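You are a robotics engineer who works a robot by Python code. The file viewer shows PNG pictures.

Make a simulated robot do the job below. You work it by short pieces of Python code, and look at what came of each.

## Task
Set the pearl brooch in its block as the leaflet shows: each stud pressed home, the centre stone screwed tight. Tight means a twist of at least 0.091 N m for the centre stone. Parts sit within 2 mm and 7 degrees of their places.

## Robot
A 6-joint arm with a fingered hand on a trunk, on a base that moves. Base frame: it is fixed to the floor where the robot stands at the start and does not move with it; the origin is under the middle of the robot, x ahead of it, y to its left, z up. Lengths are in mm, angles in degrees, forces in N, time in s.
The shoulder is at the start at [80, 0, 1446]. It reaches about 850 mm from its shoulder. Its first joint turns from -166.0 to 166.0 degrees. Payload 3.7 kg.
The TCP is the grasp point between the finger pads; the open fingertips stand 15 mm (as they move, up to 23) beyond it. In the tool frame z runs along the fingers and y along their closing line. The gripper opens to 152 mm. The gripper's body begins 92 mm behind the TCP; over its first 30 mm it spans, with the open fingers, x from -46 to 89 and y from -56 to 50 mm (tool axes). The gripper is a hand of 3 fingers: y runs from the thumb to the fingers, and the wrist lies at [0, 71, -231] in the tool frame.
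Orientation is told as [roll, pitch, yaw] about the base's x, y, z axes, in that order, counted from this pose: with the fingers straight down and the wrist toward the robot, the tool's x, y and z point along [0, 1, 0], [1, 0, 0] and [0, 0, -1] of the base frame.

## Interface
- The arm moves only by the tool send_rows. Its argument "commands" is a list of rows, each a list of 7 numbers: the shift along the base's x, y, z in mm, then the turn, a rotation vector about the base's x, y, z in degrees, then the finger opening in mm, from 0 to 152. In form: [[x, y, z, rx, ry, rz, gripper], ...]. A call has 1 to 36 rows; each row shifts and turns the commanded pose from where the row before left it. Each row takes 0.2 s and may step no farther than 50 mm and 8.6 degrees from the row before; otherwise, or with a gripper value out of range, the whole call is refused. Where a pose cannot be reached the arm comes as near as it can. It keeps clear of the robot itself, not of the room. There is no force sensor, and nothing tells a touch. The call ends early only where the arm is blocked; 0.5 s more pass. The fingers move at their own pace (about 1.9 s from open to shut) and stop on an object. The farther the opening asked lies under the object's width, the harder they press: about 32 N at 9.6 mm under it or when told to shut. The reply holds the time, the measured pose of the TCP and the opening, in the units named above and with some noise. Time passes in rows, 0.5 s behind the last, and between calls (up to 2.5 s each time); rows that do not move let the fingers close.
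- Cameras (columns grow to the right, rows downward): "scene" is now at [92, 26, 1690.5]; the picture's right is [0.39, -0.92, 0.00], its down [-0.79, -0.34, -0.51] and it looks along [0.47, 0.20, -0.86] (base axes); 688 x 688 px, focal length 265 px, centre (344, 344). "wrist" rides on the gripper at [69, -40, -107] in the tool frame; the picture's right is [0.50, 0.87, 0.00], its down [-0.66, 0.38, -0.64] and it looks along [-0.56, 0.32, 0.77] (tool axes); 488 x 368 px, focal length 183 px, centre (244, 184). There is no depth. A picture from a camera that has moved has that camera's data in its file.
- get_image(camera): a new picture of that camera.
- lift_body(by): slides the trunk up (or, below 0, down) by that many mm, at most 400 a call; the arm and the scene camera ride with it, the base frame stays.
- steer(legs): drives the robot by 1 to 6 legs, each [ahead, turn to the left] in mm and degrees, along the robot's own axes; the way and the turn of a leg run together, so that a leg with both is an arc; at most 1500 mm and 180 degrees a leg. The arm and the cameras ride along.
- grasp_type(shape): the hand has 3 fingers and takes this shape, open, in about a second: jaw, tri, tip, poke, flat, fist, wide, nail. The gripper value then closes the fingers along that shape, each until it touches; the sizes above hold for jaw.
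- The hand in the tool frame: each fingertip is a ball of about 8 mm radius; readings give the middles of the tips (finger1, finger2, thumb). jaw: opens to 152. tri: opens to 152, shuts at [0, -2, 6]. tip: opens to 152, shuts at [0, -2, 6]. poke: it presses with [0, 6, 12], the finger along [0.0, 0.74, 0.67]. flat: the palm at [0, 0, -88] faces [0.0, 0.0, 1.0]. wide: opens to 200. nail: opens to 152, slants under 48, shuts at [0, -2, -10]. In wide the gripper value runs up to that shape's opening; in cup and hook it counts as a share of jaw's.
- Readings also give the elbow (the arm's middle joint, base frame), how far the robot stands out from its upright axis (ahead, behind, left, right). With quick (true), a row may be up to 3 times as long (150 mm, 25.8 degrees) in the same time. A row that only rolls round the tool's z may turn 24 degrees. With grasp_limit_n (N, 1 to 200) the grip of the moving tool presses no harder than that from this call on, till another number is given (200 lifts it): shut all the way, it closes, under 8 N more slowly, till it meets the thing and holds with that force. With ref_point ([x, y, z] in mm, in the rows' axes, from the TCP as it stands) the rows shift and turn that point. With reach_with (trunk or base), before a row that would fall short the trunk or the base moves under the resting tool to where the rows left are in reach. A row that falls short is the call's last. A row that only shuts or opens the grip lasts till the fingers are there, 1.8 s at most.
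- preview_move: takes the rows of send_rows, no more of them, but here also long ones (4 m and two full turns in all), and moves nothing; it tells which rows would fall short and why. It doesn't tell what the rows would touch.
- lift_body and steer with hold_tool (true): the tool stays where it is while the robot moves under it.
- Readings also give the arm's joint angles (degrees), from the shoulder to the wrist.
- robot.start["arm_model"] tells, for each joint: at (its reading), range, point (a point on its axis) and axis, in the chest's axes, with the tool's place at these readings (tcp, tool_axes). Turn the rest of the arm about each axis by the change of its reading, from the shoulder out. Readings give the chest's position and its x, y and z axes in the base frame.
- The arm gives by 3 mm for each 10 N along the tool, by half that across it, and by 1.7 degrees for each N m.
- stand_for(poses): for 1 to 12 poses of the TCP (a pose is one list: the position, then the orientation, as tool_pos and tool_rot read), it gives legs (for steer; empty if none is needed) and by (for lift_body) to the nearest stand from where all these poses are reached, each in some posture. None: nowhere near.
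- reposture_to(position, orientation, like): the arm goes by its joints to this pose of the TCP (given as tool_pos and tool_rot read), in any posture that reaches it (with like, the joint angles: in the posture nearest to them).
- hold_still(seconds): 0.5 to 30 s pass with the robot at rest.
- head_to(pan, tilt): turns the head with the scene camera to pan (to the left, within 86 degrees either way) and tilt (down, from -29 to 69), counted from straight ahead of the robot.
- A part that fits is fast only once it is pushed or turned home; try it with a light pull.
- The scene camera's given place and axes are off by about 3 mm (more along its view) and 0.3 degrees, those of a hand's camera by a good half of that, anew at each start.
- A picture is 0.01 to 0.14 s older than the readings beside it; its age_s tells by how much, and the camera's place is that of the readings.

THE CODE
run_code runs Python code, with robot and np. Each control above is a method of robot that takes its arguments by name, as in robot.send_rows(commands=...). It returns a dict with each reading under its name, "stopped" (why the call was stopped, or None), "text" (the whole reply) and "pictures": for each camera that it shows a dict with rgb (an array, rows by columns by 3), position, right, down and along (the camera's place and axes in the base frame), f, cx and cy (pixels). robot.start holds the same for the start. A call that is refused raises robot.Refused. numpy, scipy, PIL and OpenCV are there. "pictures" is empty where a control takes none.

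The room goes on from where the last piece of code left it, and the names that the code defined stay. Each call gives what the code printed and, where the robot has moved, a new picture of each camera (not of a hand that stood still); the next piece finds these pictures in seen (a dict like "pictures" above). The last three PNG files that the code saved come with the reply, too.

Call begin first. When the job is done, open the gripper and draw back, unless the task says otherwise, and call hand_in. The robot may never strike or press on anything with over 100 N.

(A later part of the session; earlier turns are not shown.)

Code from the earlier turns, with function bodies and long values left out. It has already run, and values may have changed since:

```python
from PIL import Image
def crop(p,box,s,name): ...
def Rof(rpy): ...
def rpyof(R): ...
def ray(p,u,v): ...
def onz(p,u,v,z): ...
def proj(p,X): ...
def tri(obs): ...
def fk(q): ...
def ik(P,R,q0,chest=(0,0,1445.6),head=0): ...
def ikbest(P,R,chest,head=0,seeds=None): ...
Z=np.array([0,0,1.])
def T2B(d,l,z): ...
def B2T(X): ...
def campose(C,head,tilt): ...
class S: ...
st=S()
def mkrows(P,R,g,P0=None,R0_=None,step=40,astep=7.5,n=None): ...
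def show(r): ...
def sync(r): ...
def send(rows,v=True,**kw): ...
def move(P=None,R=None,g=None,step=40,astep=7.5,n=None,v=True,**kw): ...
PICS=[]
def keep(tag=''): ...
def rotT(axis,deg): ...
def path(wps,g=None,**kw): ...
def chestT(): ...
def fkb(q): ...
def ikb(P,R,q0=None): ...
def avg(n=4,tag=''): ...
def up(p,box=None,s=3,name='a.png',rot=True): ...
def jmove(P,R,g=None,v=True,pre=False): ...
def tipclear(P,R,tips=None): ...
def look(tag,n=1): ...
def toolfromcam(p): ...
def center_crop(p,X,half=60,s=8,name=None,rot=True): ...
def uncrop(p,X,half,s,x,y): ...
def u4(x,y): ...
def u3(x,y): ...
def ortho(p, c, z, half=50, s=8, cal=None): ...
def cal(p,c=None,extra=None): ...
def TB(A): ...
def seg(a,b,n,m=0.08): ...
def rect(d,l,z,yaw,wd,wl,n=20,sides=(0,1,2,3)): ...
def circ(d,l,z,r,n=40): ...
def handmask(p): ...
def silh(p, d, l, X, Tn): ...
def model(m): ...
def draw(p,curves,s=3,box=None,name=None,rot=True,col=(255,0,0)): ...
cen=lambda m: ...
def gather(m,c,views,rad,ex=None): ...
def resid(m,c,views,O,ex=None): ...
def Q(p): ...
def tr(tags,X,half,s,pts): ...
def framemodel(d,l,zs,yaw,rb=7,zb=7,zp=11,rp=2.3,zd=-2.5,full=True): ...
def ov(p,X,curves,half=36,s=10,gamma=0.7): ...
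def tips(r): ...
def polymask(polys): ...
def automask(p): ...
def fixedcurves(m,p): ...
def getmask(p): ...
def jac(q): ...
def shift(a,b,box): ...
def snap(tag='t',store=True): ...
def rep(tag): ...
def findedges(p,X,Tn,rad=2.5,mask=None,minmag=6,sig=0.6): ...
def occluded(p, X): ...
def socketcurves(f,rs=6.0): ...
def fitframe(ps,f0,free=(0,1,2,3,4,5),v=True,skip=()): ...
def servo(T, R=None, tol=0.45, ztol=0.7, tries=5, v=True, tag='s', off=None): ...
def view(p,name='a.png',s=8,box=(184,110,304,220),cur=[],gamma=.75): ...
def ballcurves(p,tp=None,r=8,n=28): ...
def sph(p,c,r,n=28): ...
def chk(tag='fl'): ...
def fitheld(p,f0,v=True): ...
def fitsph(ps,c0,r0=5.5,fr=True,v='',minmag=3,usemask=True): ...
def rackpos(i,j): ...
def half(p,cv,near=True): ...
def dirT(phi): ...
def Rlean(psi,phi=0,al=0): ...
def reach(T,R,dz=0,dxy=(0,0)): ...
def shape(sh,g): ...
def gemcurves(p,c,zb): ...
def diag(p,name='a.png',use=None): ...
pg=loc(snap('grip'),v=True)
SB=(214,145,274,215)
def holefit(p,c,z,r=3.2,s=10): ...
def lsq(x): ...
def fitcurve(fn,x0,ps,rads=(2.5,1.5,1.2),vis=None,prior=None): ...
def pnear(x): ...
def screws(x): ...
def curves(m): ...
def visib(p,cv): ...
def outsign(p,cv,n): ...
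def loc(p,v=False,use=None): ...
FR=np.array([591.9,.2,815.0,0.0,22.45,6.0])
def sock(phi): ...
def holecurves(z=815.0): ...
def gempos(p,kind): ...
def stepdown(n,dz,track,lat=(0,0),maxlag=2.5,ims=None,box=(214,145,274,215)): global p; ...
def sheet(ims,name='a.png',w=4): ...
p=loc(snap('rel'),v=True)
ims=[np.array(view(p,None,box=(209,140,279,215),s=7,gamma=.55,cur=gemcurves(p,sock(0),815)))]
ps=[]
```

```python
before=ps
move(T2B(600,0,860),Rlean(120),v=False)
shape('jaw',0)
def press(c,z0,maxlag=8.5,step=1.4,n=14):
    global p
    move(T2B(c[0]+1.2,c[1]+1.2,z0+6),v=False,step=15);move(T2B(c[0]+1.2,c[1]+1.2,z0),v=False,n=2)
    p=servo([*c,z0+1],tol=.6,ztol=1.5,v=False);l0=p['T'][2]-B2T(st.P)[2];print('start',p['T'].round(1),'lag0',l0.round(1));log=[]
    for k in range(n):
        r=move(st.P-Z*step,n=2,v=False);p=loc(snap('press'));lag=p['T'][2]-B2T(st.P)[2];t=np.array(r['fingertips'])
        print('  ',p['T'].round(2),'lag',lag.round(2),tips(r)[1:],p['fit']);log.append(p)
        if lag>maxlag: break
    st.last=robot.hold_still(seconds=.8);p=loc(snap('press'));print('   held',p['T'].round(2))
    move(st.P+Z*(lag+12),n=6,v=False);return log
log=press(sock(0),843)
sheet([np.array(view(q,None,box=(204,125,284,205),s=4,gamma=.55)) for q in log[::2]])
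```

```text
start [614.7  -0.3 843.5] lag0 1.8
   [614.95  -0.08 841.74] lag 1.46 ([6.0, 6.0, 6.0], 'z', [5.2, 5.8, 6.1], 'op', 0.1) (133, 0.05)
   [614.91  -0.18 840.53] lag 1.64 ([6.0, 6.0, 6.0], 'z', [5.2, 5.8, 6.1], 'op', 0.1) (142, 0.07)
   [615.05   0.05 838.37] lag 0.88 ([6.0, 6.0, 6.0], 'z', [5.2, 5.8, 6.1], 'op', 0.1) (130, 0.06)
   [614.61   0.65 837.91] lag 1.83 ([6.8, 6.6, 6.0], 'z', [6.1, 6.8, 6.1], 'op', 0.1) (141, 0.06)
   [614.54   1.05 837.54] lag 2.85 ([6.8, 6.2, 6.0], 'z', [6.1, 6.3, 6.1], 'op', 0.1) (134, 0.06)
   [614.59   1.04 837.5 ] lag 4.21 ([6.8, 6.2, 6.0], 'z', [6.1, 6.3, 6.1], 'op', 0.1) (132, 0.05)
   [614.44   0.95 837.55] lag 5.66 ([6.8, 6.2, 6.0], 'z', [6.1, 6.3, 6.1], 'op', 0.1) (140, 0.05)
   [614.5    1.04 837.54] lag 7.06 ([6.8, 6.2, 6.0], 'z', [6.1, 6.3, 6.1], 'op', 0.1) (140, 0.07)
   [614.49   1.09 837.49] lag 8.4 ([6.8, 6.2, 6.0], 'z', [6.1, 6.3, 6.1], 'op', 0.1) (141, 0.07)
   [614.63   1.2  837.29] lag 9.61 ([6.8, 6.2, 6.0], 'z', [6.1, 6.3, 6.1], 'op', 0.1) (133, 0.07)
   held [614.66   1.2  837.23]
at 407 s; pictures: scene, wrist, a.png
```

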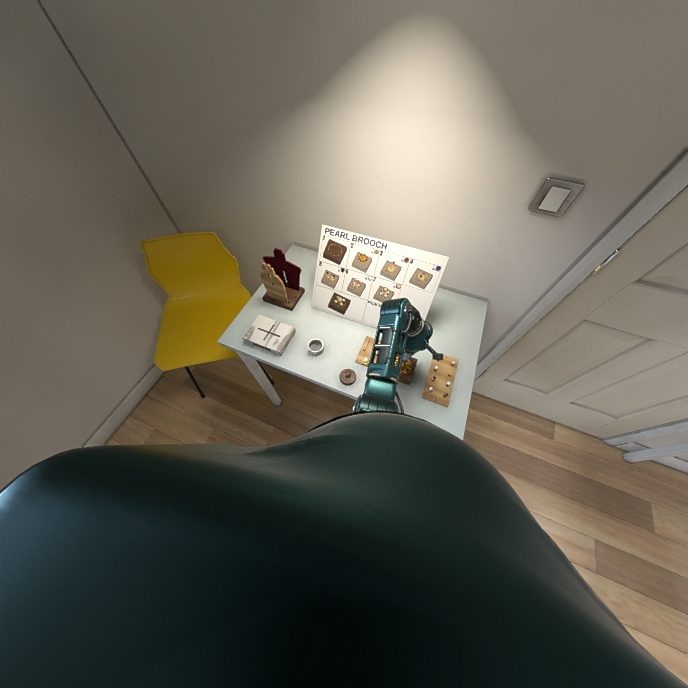

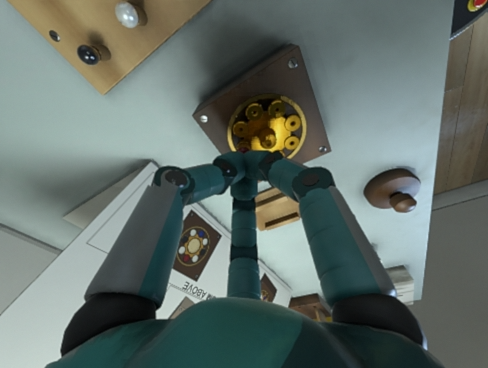

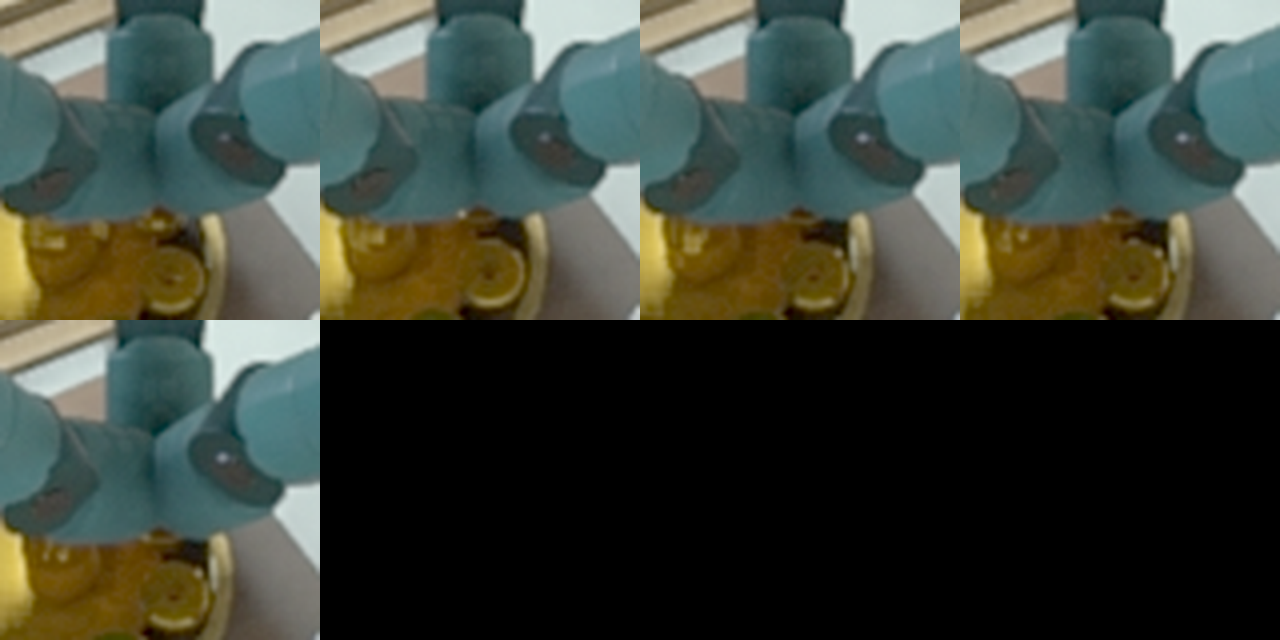

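```python
move(T2B(600,0,858),Rlean(100),v=False)
shape('nail',21)
move(T2B(616,1.5,835),Rlean(60),v=False)
move(T2B(616,1.5,816),step=6,v=False)
p=servo([*sock(0),813],tol=.5,ztol=.6,v=False);print(p['T'],gempos(p,'red'));ims=[np.array(view(p,None,box=(204,110,284,215),s=4,gamma=.55))];ref=p
def track(p):
    q=Q(p);u,v=gempos(p,'red');o,d=ray(q,u,v);o=B2T(o);d=B2T(d);t=(sock(0)[0]-o[0])/d[0];return o+d*t
print('gem',track(p).round(2))
send([[0,0,0,0,0,0,0]],grasp_limit_n=3,v=False);st.last=robot.hold_still(seconds=1.5);p=loc(snap('pull'));print(p['T'].round(2),tips(st.last),'gem',track(p).round(2))
ims.append(np.array(view(p,None,box=(204,110,284,215),s=4,gamma=.55)))
for k in range(2):
    move(st.P+Z*1.4,n=2,v=False);p=loc(snap('pull'));print(p['T'].round(2),'lag',(p['T'][2]-B2T(st.P)[2]).round(2),tips(st.last),'gem',track(p).round(2))
    ims.append(np.array(view(p,None,box=(204,110,284,215),s=4,gamma=.55,cur=holecurves())))
sheet(ims)
```

```text
[614.35635507  -0.15366132 813.44733921] [243.45633802 183.23373411]
gem [614.35  -0.29 824.52]
[614.27  -0.21 813.5 ] ('rad', [12.8, 11.7, 12.2], 'z', [-10.2, -9.6, -10.2], 'op', 8.9) gem [614.35   0.35 825.23]
[614.36  -0.17 814.41] lag 0.47 ('rad', [12.8, 11.7, 12.2], 'z', [-10.2, -9.6, -10.2], 'op', 8.9) gem [614.35   0.36 825.8 ]
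[614.17  -0.2  815.78] lag 0.44 ('rad', [12.8, 11.7, 12.2], 'z', [-10.2, -9.6, -10.2], 'op', 8.9) gem [614.35   0.07 826.97]
at 421 s; pictures: scene, wrist, a.png
```

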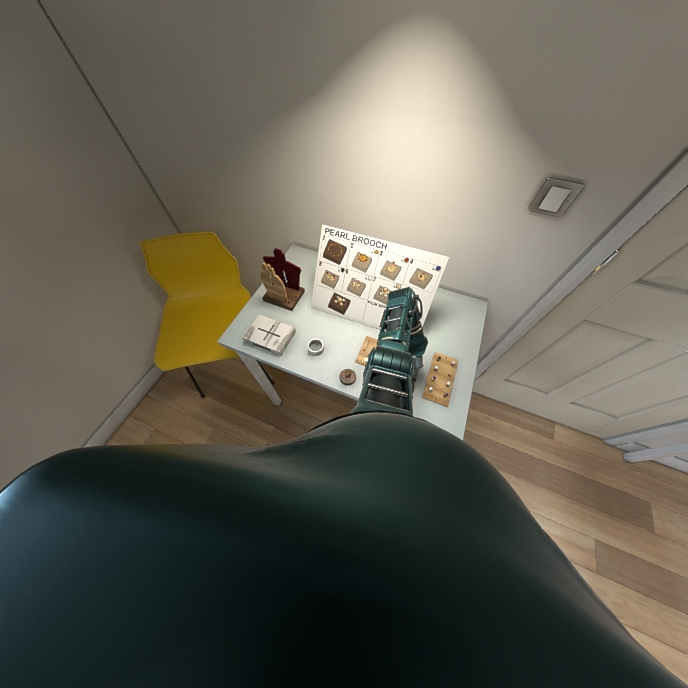

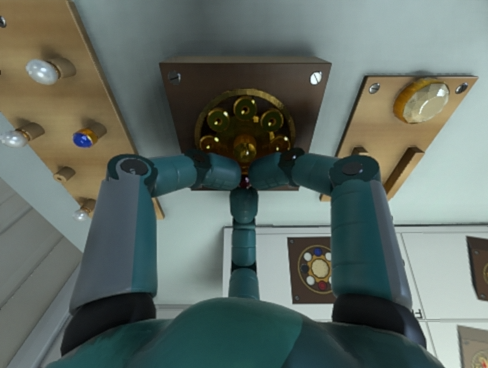

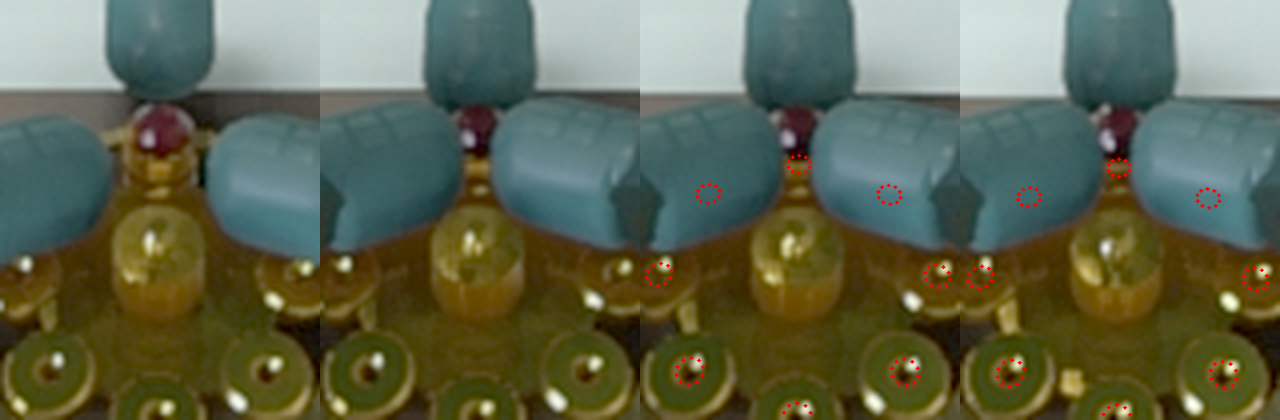

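```python
pl=PICS[-3:]
for X,n,h in (([591.9,.2,823],'boss',11),([*sock(180),815],'near',8),([*sock(135),815],'nl',8),([*sock(225),815],'nr',8),([*sock(90),815],'l',7),([*sock(270),815],'r',7),([554.3,38,810],'screw',7)):
    u,v=proj(Q(pl[0]),TB(X)).astype(int);box=(u-h,v-h,u+h,v+h)
    print(n,[(shift(pl[0],q,box)-(proj(Q(q),TB(X))-proj(Q(pl[0]),TB(X)))).round(2).tolist() for q in pl[1:]])
sheet([np.array(view(q,None,box=(224,135,264,200),s=11,gamma=.5,cur=[circ(*sock(0),815,6,24),circ(591.9,.2,822,7,24)])) for q in pl])
```

```text
boss [[0.22, 0.3], [0.43, 0.54]]
near [[0.38, 0.51], [0.65, 0.55]]
nl [[0.37, 0.38], [0.56, 0.67]]
nr [[0.45, 0.42], [0.41, 0.33]]
l [[0.24, 0.75], [0.31, 1.51]]
r [[0.1, 0.57], [0.04, 0.9]]
screw [[0.03, -0.07], [0.0, -0.14]]
at 421 s; pictures: a.png
```

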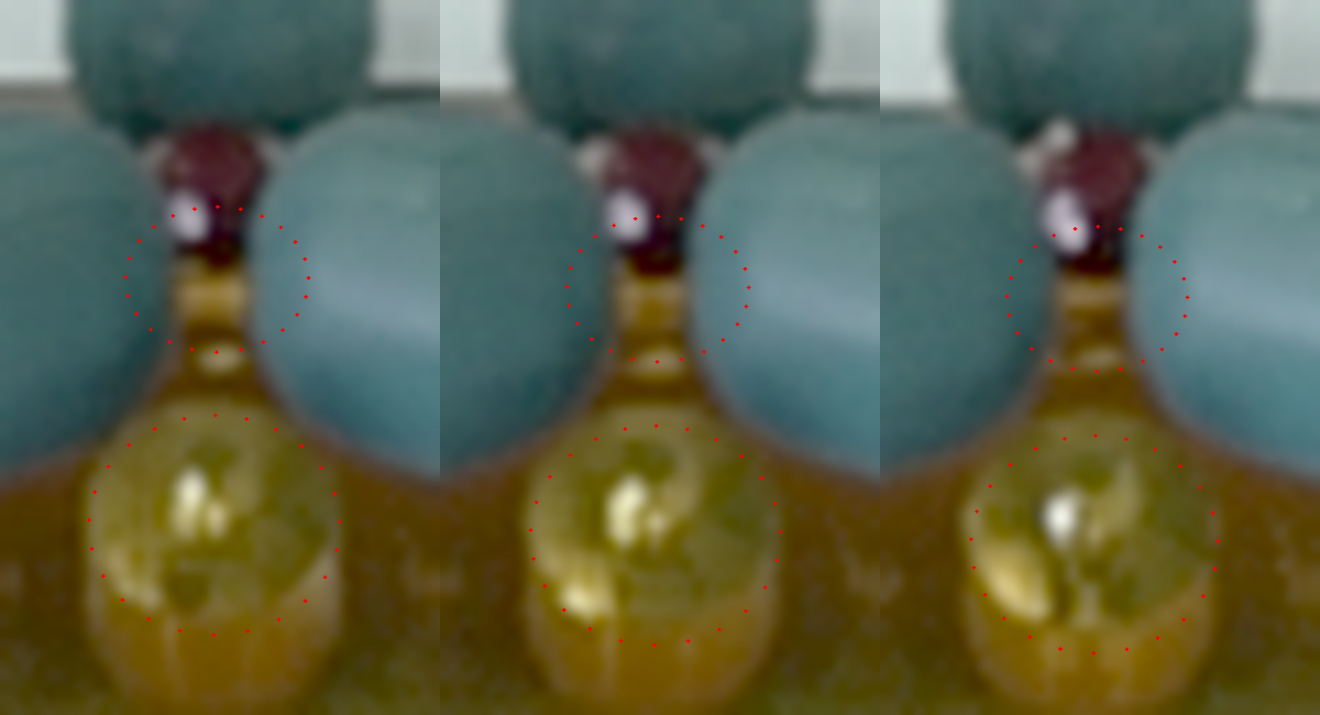

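```python
move(st.P-Z*4.0,n=3,v=False);p=loc(snap('pull'),v=True)
send([[0,0,0,0,0,0,21]],v=False)
move(st.P+Z*28,n=5,v=False);st.last=robot.hold_still(seconds=.5)
p=loc(look('chk',2),v=True);ims=[ov(p,FR[:3],holecurves(),36,8,.6)]
def pick_gem(ij,psi):
    global p,pg
    c=rackpos(*ij)
    move(T2B(c[0]+1.8,c[1]+2,840),Rlean(psi),v=False)
    move(T2B(c[0]+1.8,c[1]+2,808),v=False,step=8)
    p=servo([*c,808.5],ztol=1.5,tol=.8,v=False);return c
c=pick_gem((1,0),150);print(p['T'],p['fit'])
ims.append(np.array(view(p,None,cur=gemcurves(p,c,799.8),box=(208,135,280,207),s=8)));sheet(ims)
```

```text
pull T [614.38   0.5  813.05] rpy [-0.3  -0.04 83.13] vs cmd [-1.24 -1.36  1.71] (133, 0.1)
chk T [613.84   0.05 839.7 ] rpy [-0.22 -0.02 83.09] vs cmd [-1.77 -1.82  0.36] (177, 0.07)
[ 592.82215102 -111.14172536  809.89163557] (188, 0.09)
at 430 s; pictures: scene, wrist, a.png
```

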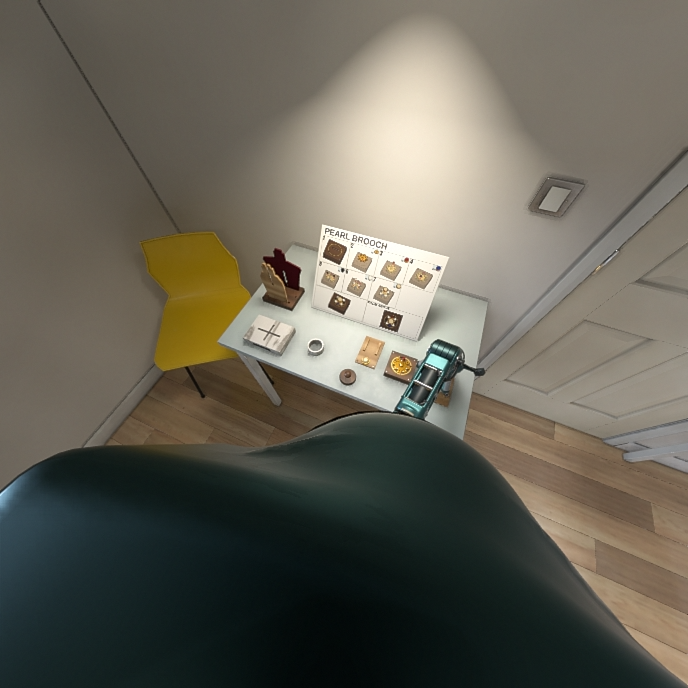

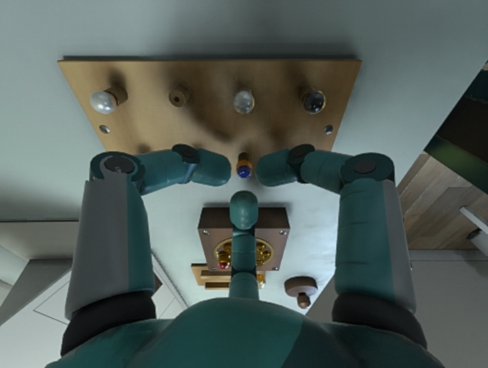

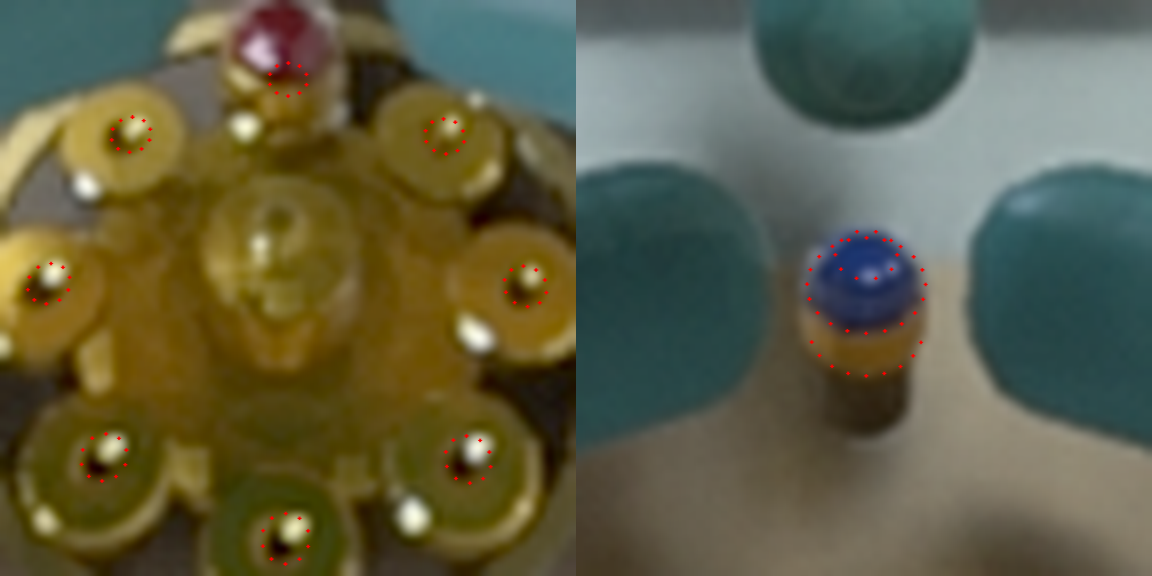

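```python
move(st.P-Z*13.3,n=4,v=False)
p=servo([c[0]-.2,c[1],796.2],tol=.5,ztol=.5);pre=p;print(gempos(p,'blue'))
ims=[np.array(view(p,None,cur=gemcurves(p,c,799.8),box=SB,s=7))]
r=send([[0,0,0,0,0,0,0]],grasp_limit_n=6,v=False);st.last=robot.hold_still(seconds=1.5);print(tips(st.last))
pg=loc(snap('grip'),v=True);print(gempos(pg,'blue'));ims.append(np.array(view(pg,None,cur=gemcurves(pg,c,799.8),box=SB,s=7)))
assert 7<st.last['opening']<11.5
move(st.P+Z*7,n=4,v=False);move(st.P+Z*8,n=2,v=False);p=loc(snap('lift'),v=True);print(gempos(p,'blue'),tips(st.last),holefit(p,c,799.8));ims.append(np.array(view(p,None,box=SB,s=7)))
sheet(ims)
```

```text
servo 0 at [ 594.21 -110.67  796.6 ] err [-1.6   0.01 -0.4 ] rpy [ -0.23  -0.21 173.07] (181, 0.08)
  servo 1 at [ 592.31 -111.13  796.12] err [0.31 0.47 0.08] rpy [ -0.24  -0.26 173.07] (187, 0.05)
  servo 2 at [ 591.81 -110.57  795.79] err [ 0.8  -0.09  0.41] rpy [ -0.23  -0.25 173.07] (180, 0.07)
  servo 3 at [ 593.27 -110.89  795.94] err [-0.66  0.23  0.26] rpy [ -0.22  -0.19 173.08] (182, 0.08)
  servo 4 at [ 591.87 -110.28  796.59] err [ 0.74 -0.38 -0.39] rpy [ -0.21  -0.22 173.07] (185, 0.09)
  servo 5 at [ 592.07 -110.87  796.56] err [ 0.54  0.21 -0.36] rpy [ -0.22  -0.2  173.07] (183, 0.08)
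[242.95815596 184.25027803]
('rad', [11.8, 12.0, 13.4], 'z', [-11.4, -10.5, -11.4], 'op', 10.1)
grip T [ 592.1  -110.94  796.6 ] rpy [ -0.23  -0.2  173.07] vs cmd [-1.86 -2.48  2.01] (186, 0.09)
[243.68404819 185.72570621]
lift T [ 592.45 -110.99  811.35] rpy [ -0.27  -0.21 173.1 ] vs cmd [-1.51 -2.54  1.76] (191, 0.1)
[243.7993256  185.93772571] ('rad', [11.8, 12.9, 13.4], 'z', [-11.4, -10.4, -11.4], 'op', 10.0) (array([ 592.38432106, -110.59089135]), np.float64(0.8395083879070602), np.float64(1.3028169014084507))
at 439 s; pictures: scene, wrist, a.png
```

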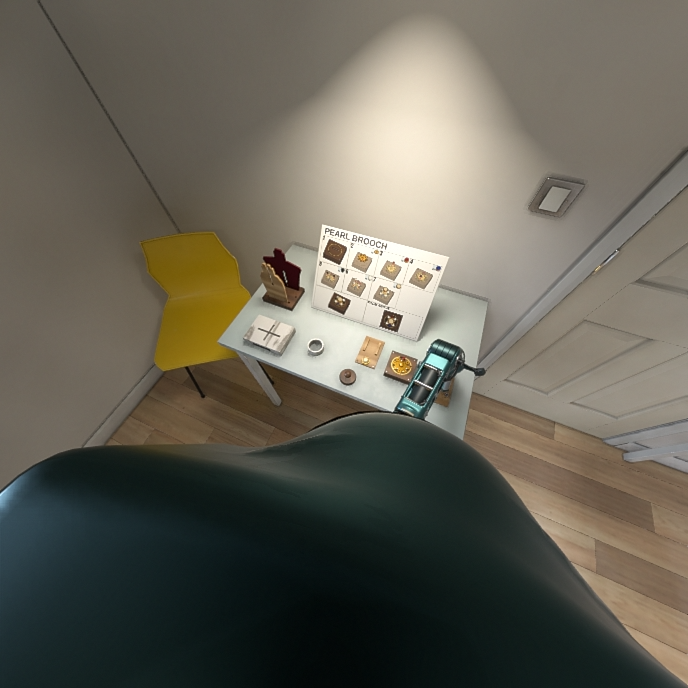

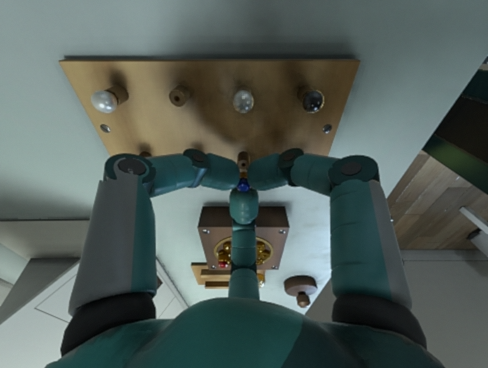

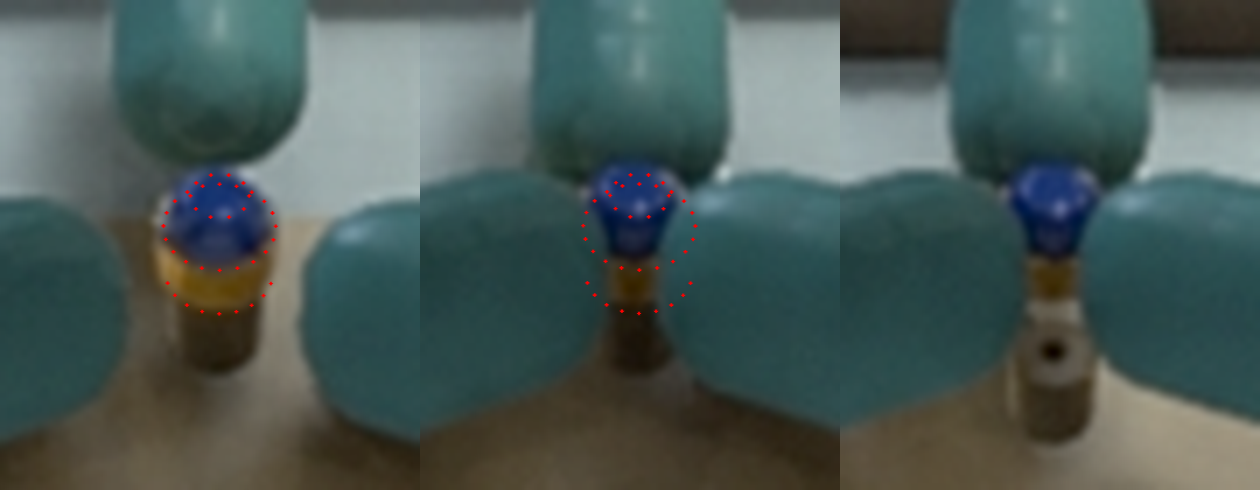

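```python
move(st.P+Z*28,step=10,v=False)
s=sock(180)
move(T2B(s[0]+1.5,s[1]+1.8,838),Rlean(120),step=20,v=False)
p=loc(look('over',3),v=True);print(gempos(p,'blue'))
for phi in range(45,360,45): 
    o=holefit(p,sock(phi),815.0);print(phi,None if o[0] is None else (o[0]-sock(phi)).round(2),round(o[1],2),round(o[2],2))
view(p,box=(199,125,289,205),s=10,gamma=.6,cur=holecurves())
```

```text
over T [569.76  -0.22 839.65] rpy [  0.17  -0.17 143.27] vs cmd [-1.19 -2.22  1.65] (118, 0.06)
[244.0122471  186.07780903]
45 [1.19 3.25] 0.19 1.94
90 [-3.2   3.15] 0.75 1.01
135 [ 3.2  -0.08] 0.36 1.48
180 [-0.87  0.51] 0.32 3.03
225 [-0.7   0.34] 0.82 1.0
270 [-0.25  0.61] 0.87 1.05
315 [-0.25 -1.96] 0.21 1.44
at 444 s; pictures: scene, wrist, a.png
```

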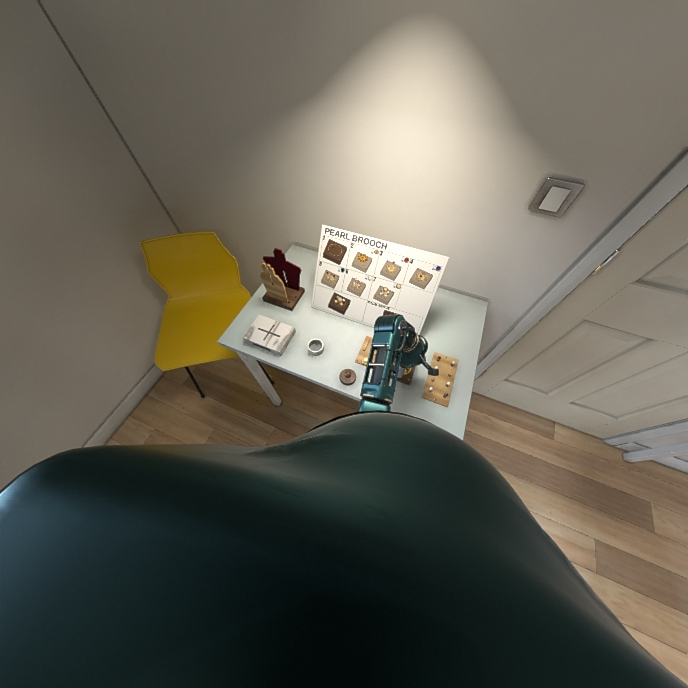

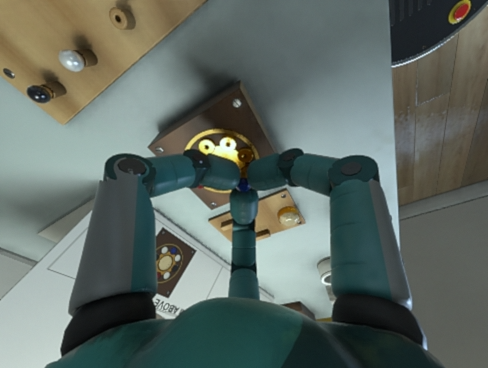

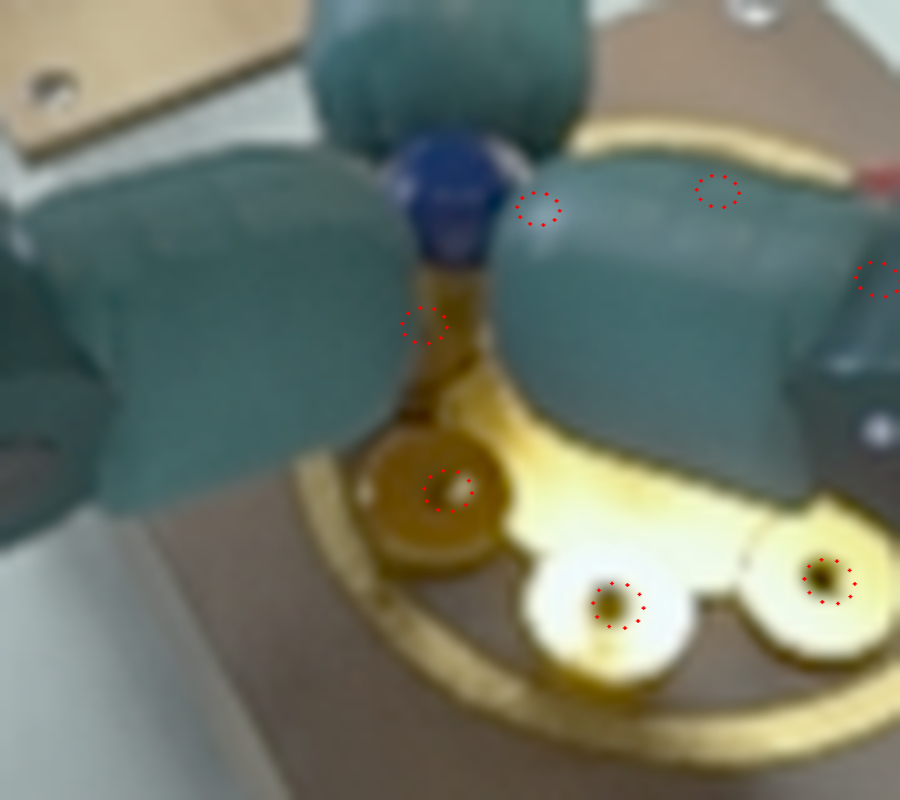

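```python
chk1=[q for q in PICS if q['tag']=='chk'][-1]
for ps in ([chk1],[p],[chk1,p]): f=fitframe(ps,[591.6,.6,815.05,0,22.6,6.05],free=(0,1,3),skip=(0,))
FR[:2]=[591.45,.65];FR[3]=0
move(st.P-Z*18,n=5,v=False)
p=servo([*sock(180),819.5],tol=.4,ztol=1.2,tries=7)
ims=[np.array(view(p,None,box=SB,s=5,gamma=.55,cur=holecurves()))]
stepdown(7,1.4,lambda p:gempos(p,'blue'),ims=ims,maxlag=3.2)
sheet(ims)
```

```text
frame [591.69   0.62 815.05   1.    22.6    6.05] 80 0.26
frame [591.46   0.66 815.05   0.97  22.6    6.05] 46 0.21
frame [591.55   0.6  815.05   1.05  22.6    6.05] 125 0.24
  servo 0 at [569.28  -0.55 821.92] err [-0.28  1.2  -2.42] rpy [  0.14  -0.23 143.31] (130, 0.06)
  servo 1 at [569.1    0.32 819.71] err [-0.1   0.33 -0.21] rpy [  0.08  -0.2  143.32] (132, 0.05)
[569.09   0.36 818.53] lag 2.35 part [244.02 185.69] op 10.3 (131, 0.06)
[569.08   0.26 817.53] lag 2.75 part [244.1  185.73] op 10.3 (129, 0.05)
[569.25   0.45 815.02] lag 1.64 part [243.91 185.8 ] op 10.8 (130, 0.06)
[568.92   0.79 813.59] lag 1.61 part [243.89 185.89] op 10.8 (131, 0.07)
[569.12   0.88 812.39] lag 1.81 part [243.61 188.53] op 9.0 (129, 0.06)
[568.57   0.85 810.65] lag 1.47 part [242.99 189.19] op 8.6 (129, 0.06)
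[568.55   0.81 809.47] lag 1.69 part [242.92 189.12] op 8.6 (126, 0.06)
at 452 s; pictures: scene, wrist, a.png
```

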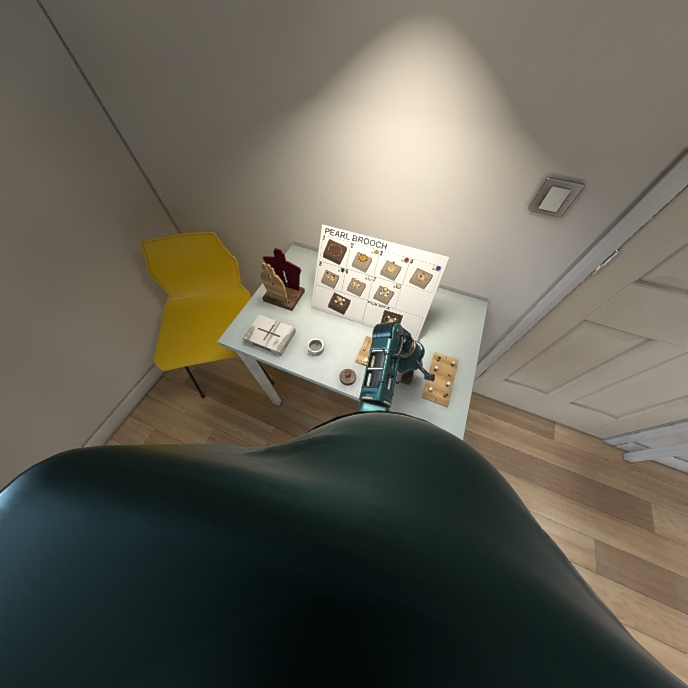

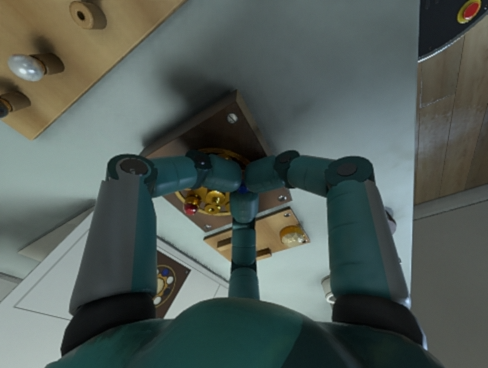

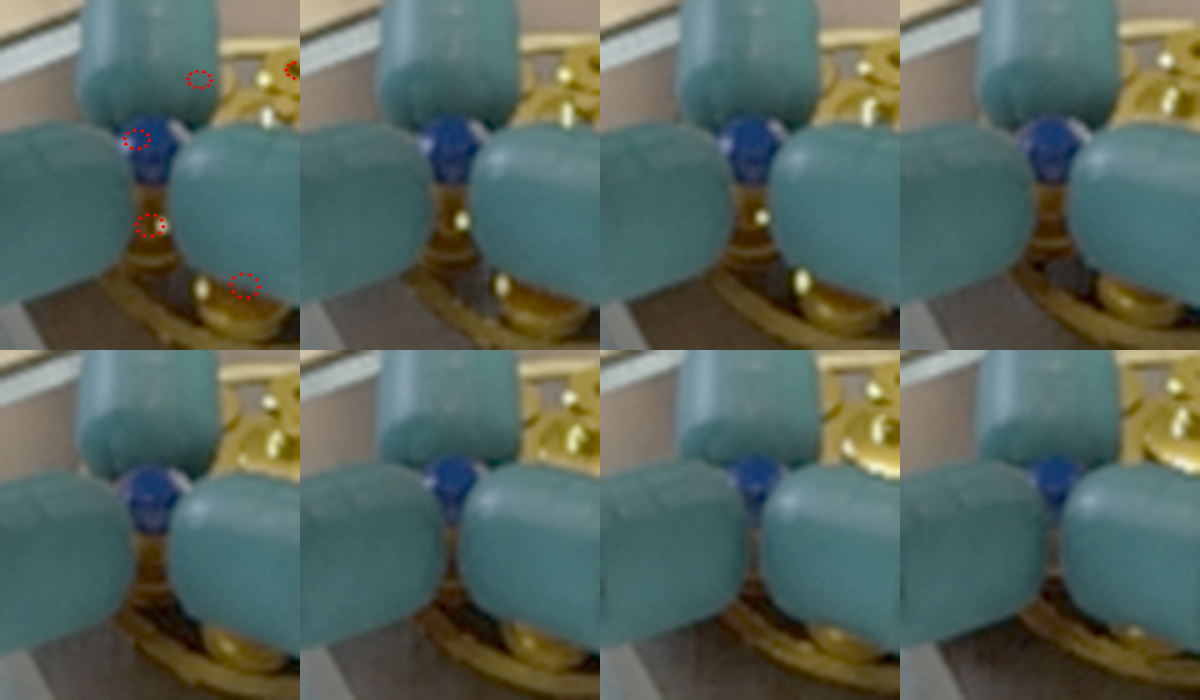

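```python
for q in PICS[-8:]: print(q['T'].round(1),q['r']['fingertips'],q['r']['opening'])
p=loc(look('ins',4),v=True);print(st.last['fingertips'])
sheet([np.array(view(q,None,box=(214,150,274,210),s=10,gamma=.5,cur=cs)) for q,cs in ((PICS[-5],[]),(p,[]),(PICS[-5],gemcurves(PICS[-5],sock(180),815)),(p,gemcurves(p,sock(180),815)))],w=2)
```

```text
[569.1   0.3 819.7] [[10.0, 6.2, -11.4], [-11.2, 6.1, -9.5], [-0.4, -13.4, -11.4]] 10.1
[569.1   0.4 818.5] [[10.0, 6.2, -11.4], [-11.2, 6.1, -9.5], [-0.4, -13.4, -11.4]] 10.3
[569.1   0.3 817.5] [[10.0, 6.2, -11.4], [-11.2, 6.7, -10.7], [-0.4, -13.4, -11.4]] 10.3
[569.2   0.5 815. ] [[10.0, 6.2, -11.4], [-11.2, 6.7, -10.7], [-0.4, -13.4, -11.4]] 10.8
[568.9   0.8 813.6] [[10.0, 6.2, -11.4], [-11.2, 6.7, -10.7], [-0.4, -13.4, -11.4]] 10.8
[569.1   0.9 812.4] [[9.5, 5.2, -10.9], [-9.2, 5.0, -11.2], [0.0, -10.8, -11.9]] 9.0
[568.6   0.9 810.7] [[7.4, 5.2, -12.5], [-9.2, 5.0, -11.2], [0.0, -10.8, -11.9]] 8.6
[568.6   0.8 809.5] [[7.4, 5.2, -12.5], [-9.2, 5.0, -11.2], [0.0, -10.8, -11.9]] 8.6
ins T [568.59   0.79 809.5 ] rpy [  0.04  -0.23 143.33] vs cmd [-2.08 -2.41  1.72] (125, 0.05)
[[7.7, 5.1, -11.0], [-9.2, 5.0, -11.2], [0.0, -10.8, -11.9]]
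at 454 s; pictures: scene, wrist, a.png
```

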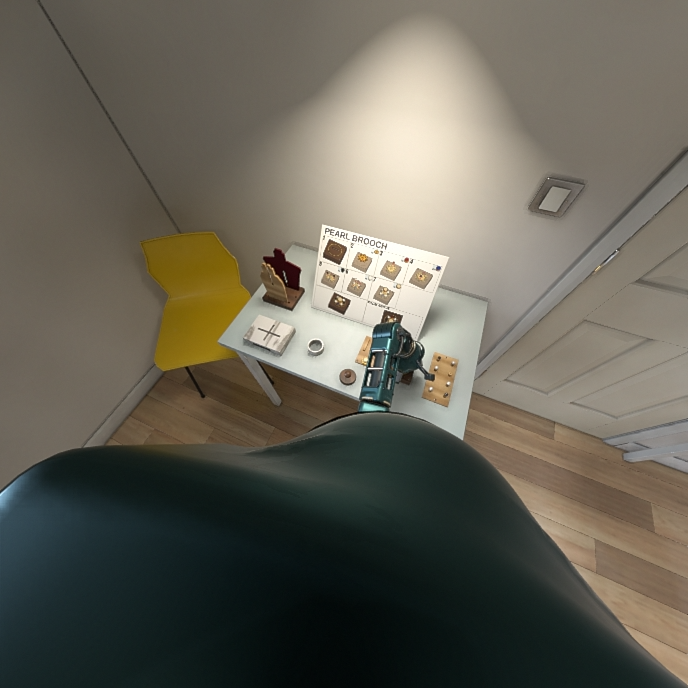

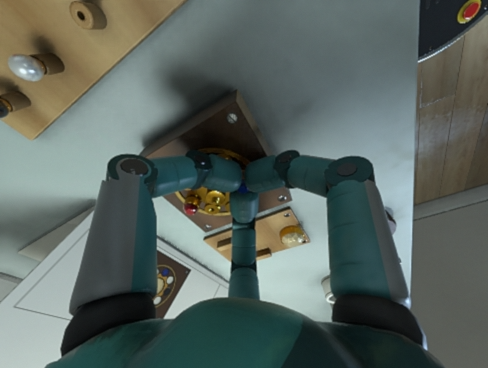

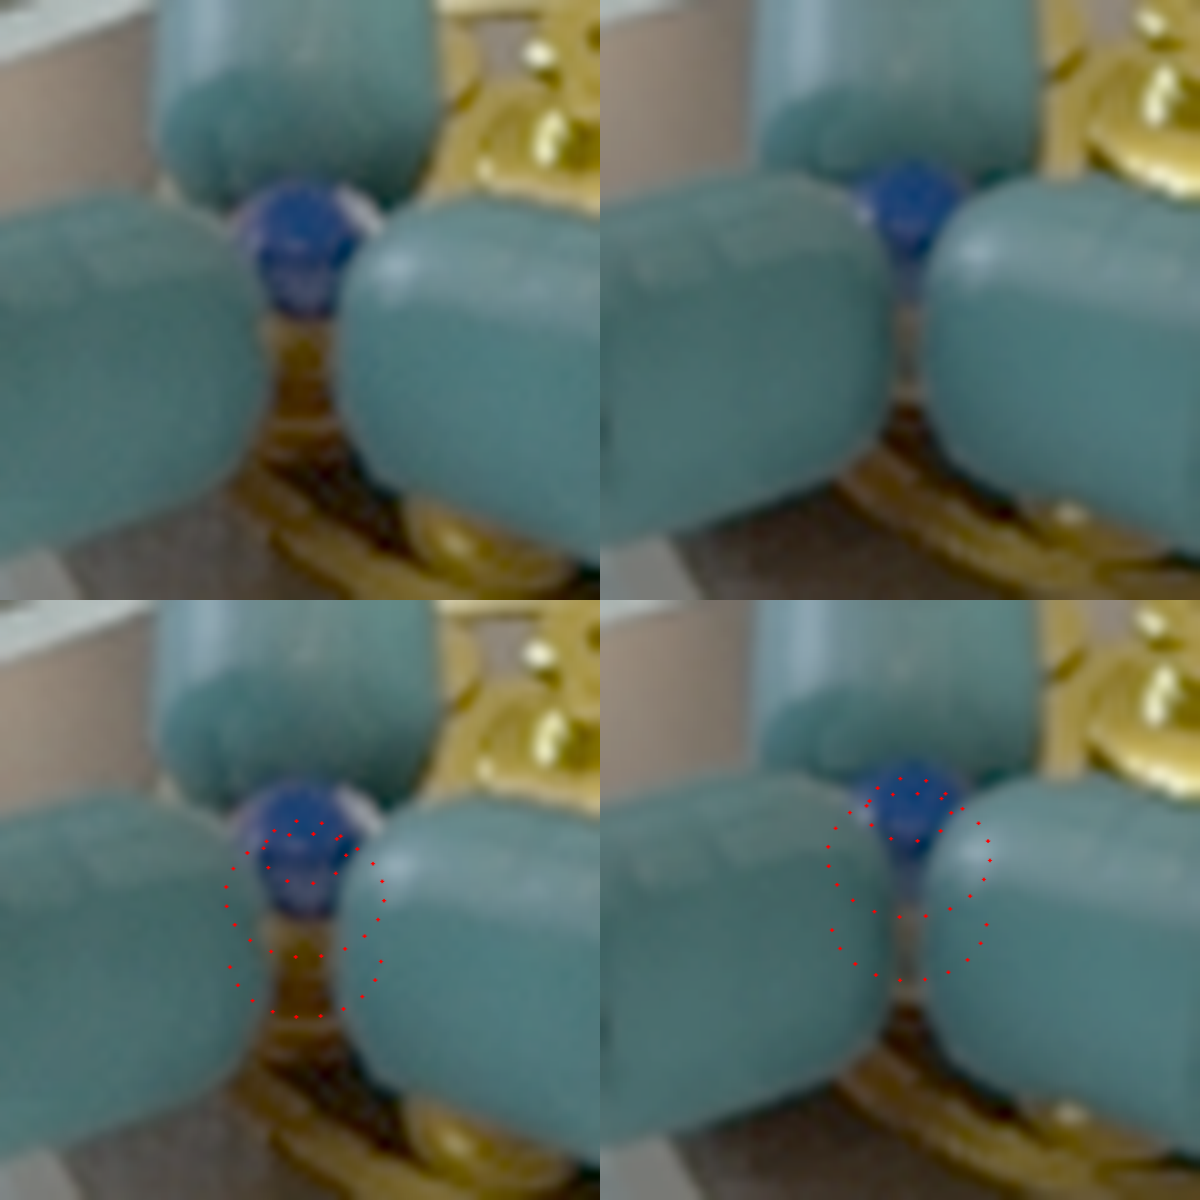

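```python
send([[0,0,0,0,0,0,20]],v=False);p=loc(snap('rel'),v=True);print(tips(st.last),gempos(p,'blue'))
ims=[np.array(view(p,None,box=(209,140,279,215),s=7,gamma=.55,cur=gemcurves(p,sock(180),815)))]
move(st.P+Z*24,n=5,v=False);p=loc(look('chk',2),v=True)
ims.append(np.array(view(p,None,box=(209,125,279,200),s=7,gamma=.55,cur=gemcurves(p,sock(180),815)+holecurves()[3:7])))
sheet(ims)
```

```text
rel T [568.27   0.85 810.78] rpy [  0.02  -0.11 143.3 ] vs cmd [-2.39 -2.35  3.  ] (127, 0.06)
('rad', [17.6, 16.9, 18.4], 'z', [-10.4, -10.3, -9.8], 'op', 20.0) [242.70787916 185.15547593]
chk T [568.25   0.59 833.88] rpy [  0.08  -0.13 143.28] vs cmd [-2.42 -2.61  2.1 ] (137, 0.06)
at 458 s; pictures: scene, wrist, a.png
```

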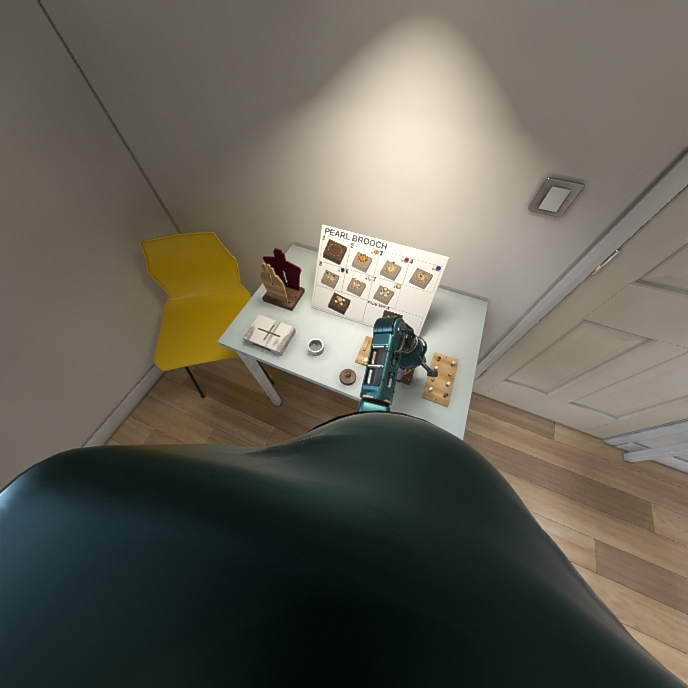

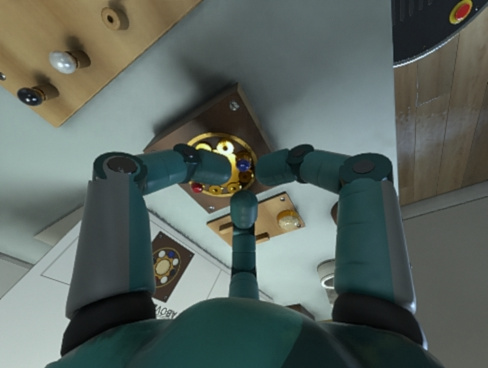

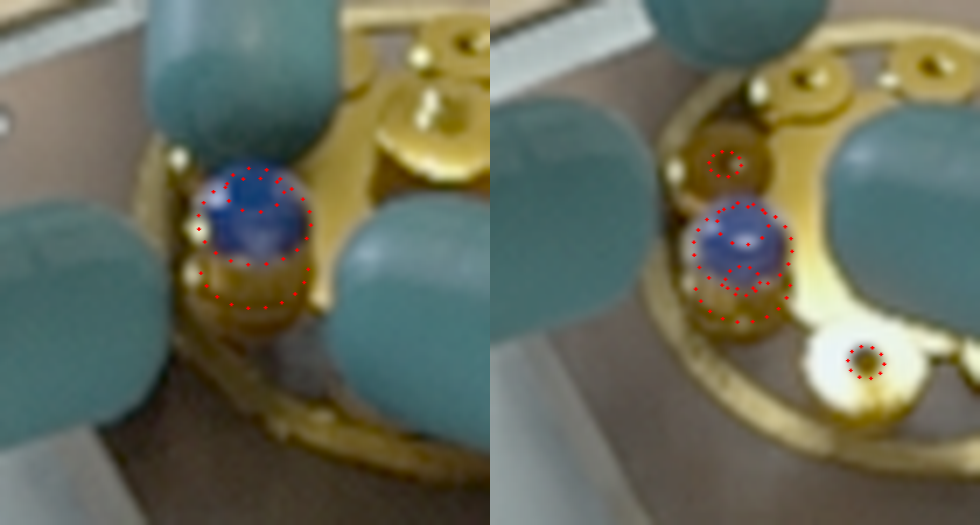

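```python
move(T2B(575,0,858),v=False)
shape('jaw',0)
log=press(sock(180),842)
move(T2B(590,-60,860),Rlean(135),v=False)
send([[0,0,0,0,0,0,21]],v=False)
def approach(ij,R,h=22):
    global p
    c=np.r_[rackpos(*ij),806.6];c[0]-=.2
    off=np.array([0,0,GZ]);Tt=c-B2T(R@off)
    move(TB(Tt+[1.8,2,45]),R,v=False)
    move(TB(Tt+[1.8,2,14]),v=False,step=8)
    p=servo(c+[0,0,15],off=off,ztol=1.5,tol=.8,v=False);return c
GZ=6.0
c=approach((0,1),Rlean(150));print(p['T'],p['fit'])
view(p,cur=[sph(p,c,5.5)],box=(204,125,284,205),s=9)
```

```text
start [569.3   0.4 843. ] lag0 2.6
   [569.43   0.4  841.  ] lag 1.95 ([5.8, 6.2, 5.6], 'z', [5.9, 7.4, 5.7], 'op', 0.1) (114, 0.08)
   [569.32   0.46 839.74] lag 2.09 ([5.8, 6.2, 5.6], 'z', [5.9, 7.4, 5.7], 'op', 0.1) (114, 0.08)
   [569.55   0.59 838.61] lag 2.36 ([5.8, 6.2, 5.6], 'z', [5.9, 7.4, 5.7], 'op', 0.1) (115, 0.05)
   [569.59   0.7  838.67] lag 3.83 ([4.6, 4.6, 4.4], 'z', [6.3, 6.2, 5.6], 'op', 0.1) (111, 0.04)
   [569.77   0.36 838.67] lag 5.23 ([6.3, 6.4, 4.8], 'z', [7.1, 6.7, 6.3], 'op', 0.1) (116, 0.05)
   [569.81   0.33 838.54] lag 6.49 ([6.3, 6.4, 4.8], 'z', [7.1, 6.7, 6.3], 'op', 0.1) (116, 0.06)
   [569.84   0.32 838.53] lag 7.89 ([6.3, 6.4, 4.8], 'z', [7.1, 6.7, 6.3], 'op', 0.1) (114, 0.06)
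   [569.8    0.36 838.58] lag 9.33 ([6.3, 6.4, 4.8], 'z', [7.1, 6.7, 6.3], 'op', 0.1) (113, 0.05)
   held [569.85   0.34 838.61]
[ 552.8925451  -158.33842932  827.91951828] (155, 0.1)
at 481 s; pictures: scene, wrist, a.png
```

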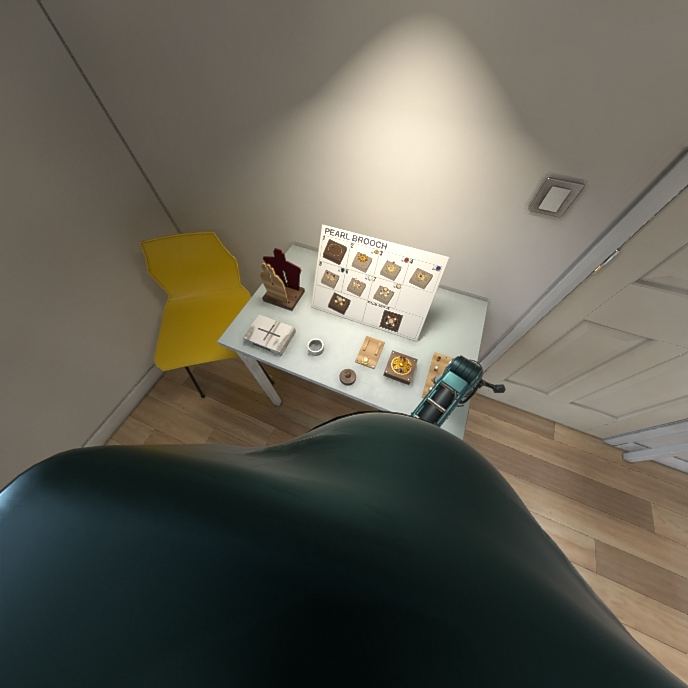

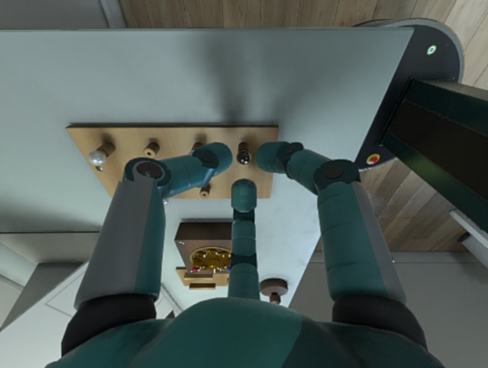

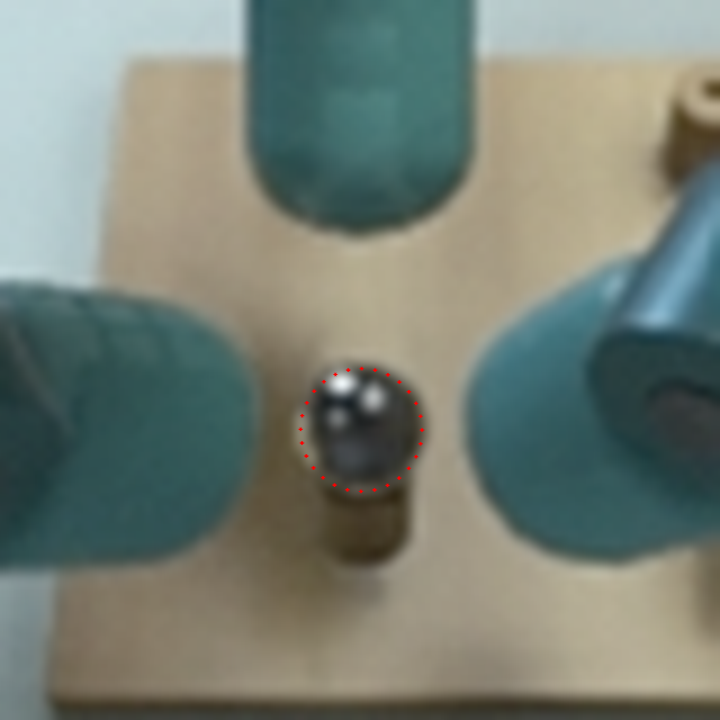

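```python
def grasp_ball(c,lim=5,dz=0,ims=None):
    global p,pg,pre
    off=np.array([0,0,GZ]);move(st.P-Z*(B2T(p['P']+p['R']@off)[2]-c[2]-dz),n=5,v=False)
    pre=p=servo(c+[0,0,dz],off=off,tol=.55,ztol=.55,v=False,tries=6);print('pre',B2T(p['P']+p['R']@off).round(2),c.round(2))
    ims=[np.array(view(p,None,cur=[sph(p,c,5.5)],box=BB,s=7,gamma=.6))]
    send([[0,0,0,0,0,0,0]],grasp_limit_n=lim,v=False);st.last=robot.hold_still(seconds=1.5);print(tips(st.last))
    pg=loc(look('grip',2),v=True);ims.append(np.array(view(pg,None,cur=[sph(pg,c,5.5)],box=BB,s=7,gamma=.6)));return ims
BB=(214,130,274,200)
ims=grasp_ball(c,dz=-.3)
move(st.P+Z*2.5,n=2,v=False);p=loc(look('lift',2),v=True);print(tips(st.last))
OFF=pg['R'].T@(TB(c)-pg['P']);print(OFF)
ims.append(np.array(view(p,None,cur=[sph(p,B2T(p['P']+p['R']@OFF),5.5)],box=BB,s=7,gamma=.6)));sheet(ims)
```

```text
pre [ 553.36 -158.75  806.07] [ 552.85 -158.86  806.6 ]
('rad', [11.6, 11.1, 12.2], 'z', [6.5, 6.8, 5.8], 'op', 7.1)
grip T [ 552.84 -159.01  812.05] rpy [ -0.02   0.06 172.87] vs cmd [-1.16 -2.71  1.52] (152, 0.07)
lift T [ 552.8  -159.    815.46] rpy [ -0.     0.03 172.87] vs cmd [-1.19 -2.7   2.43] (158, 0.09)
('rad', [11.6, 11.1, 12.2], 'z', [6.5, 6.8, 5.8], 'op', 8.2)
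[-0.13510841  0.06723467  5.45280388]
at 489 s; pictures: scene, wrist, a.png
```

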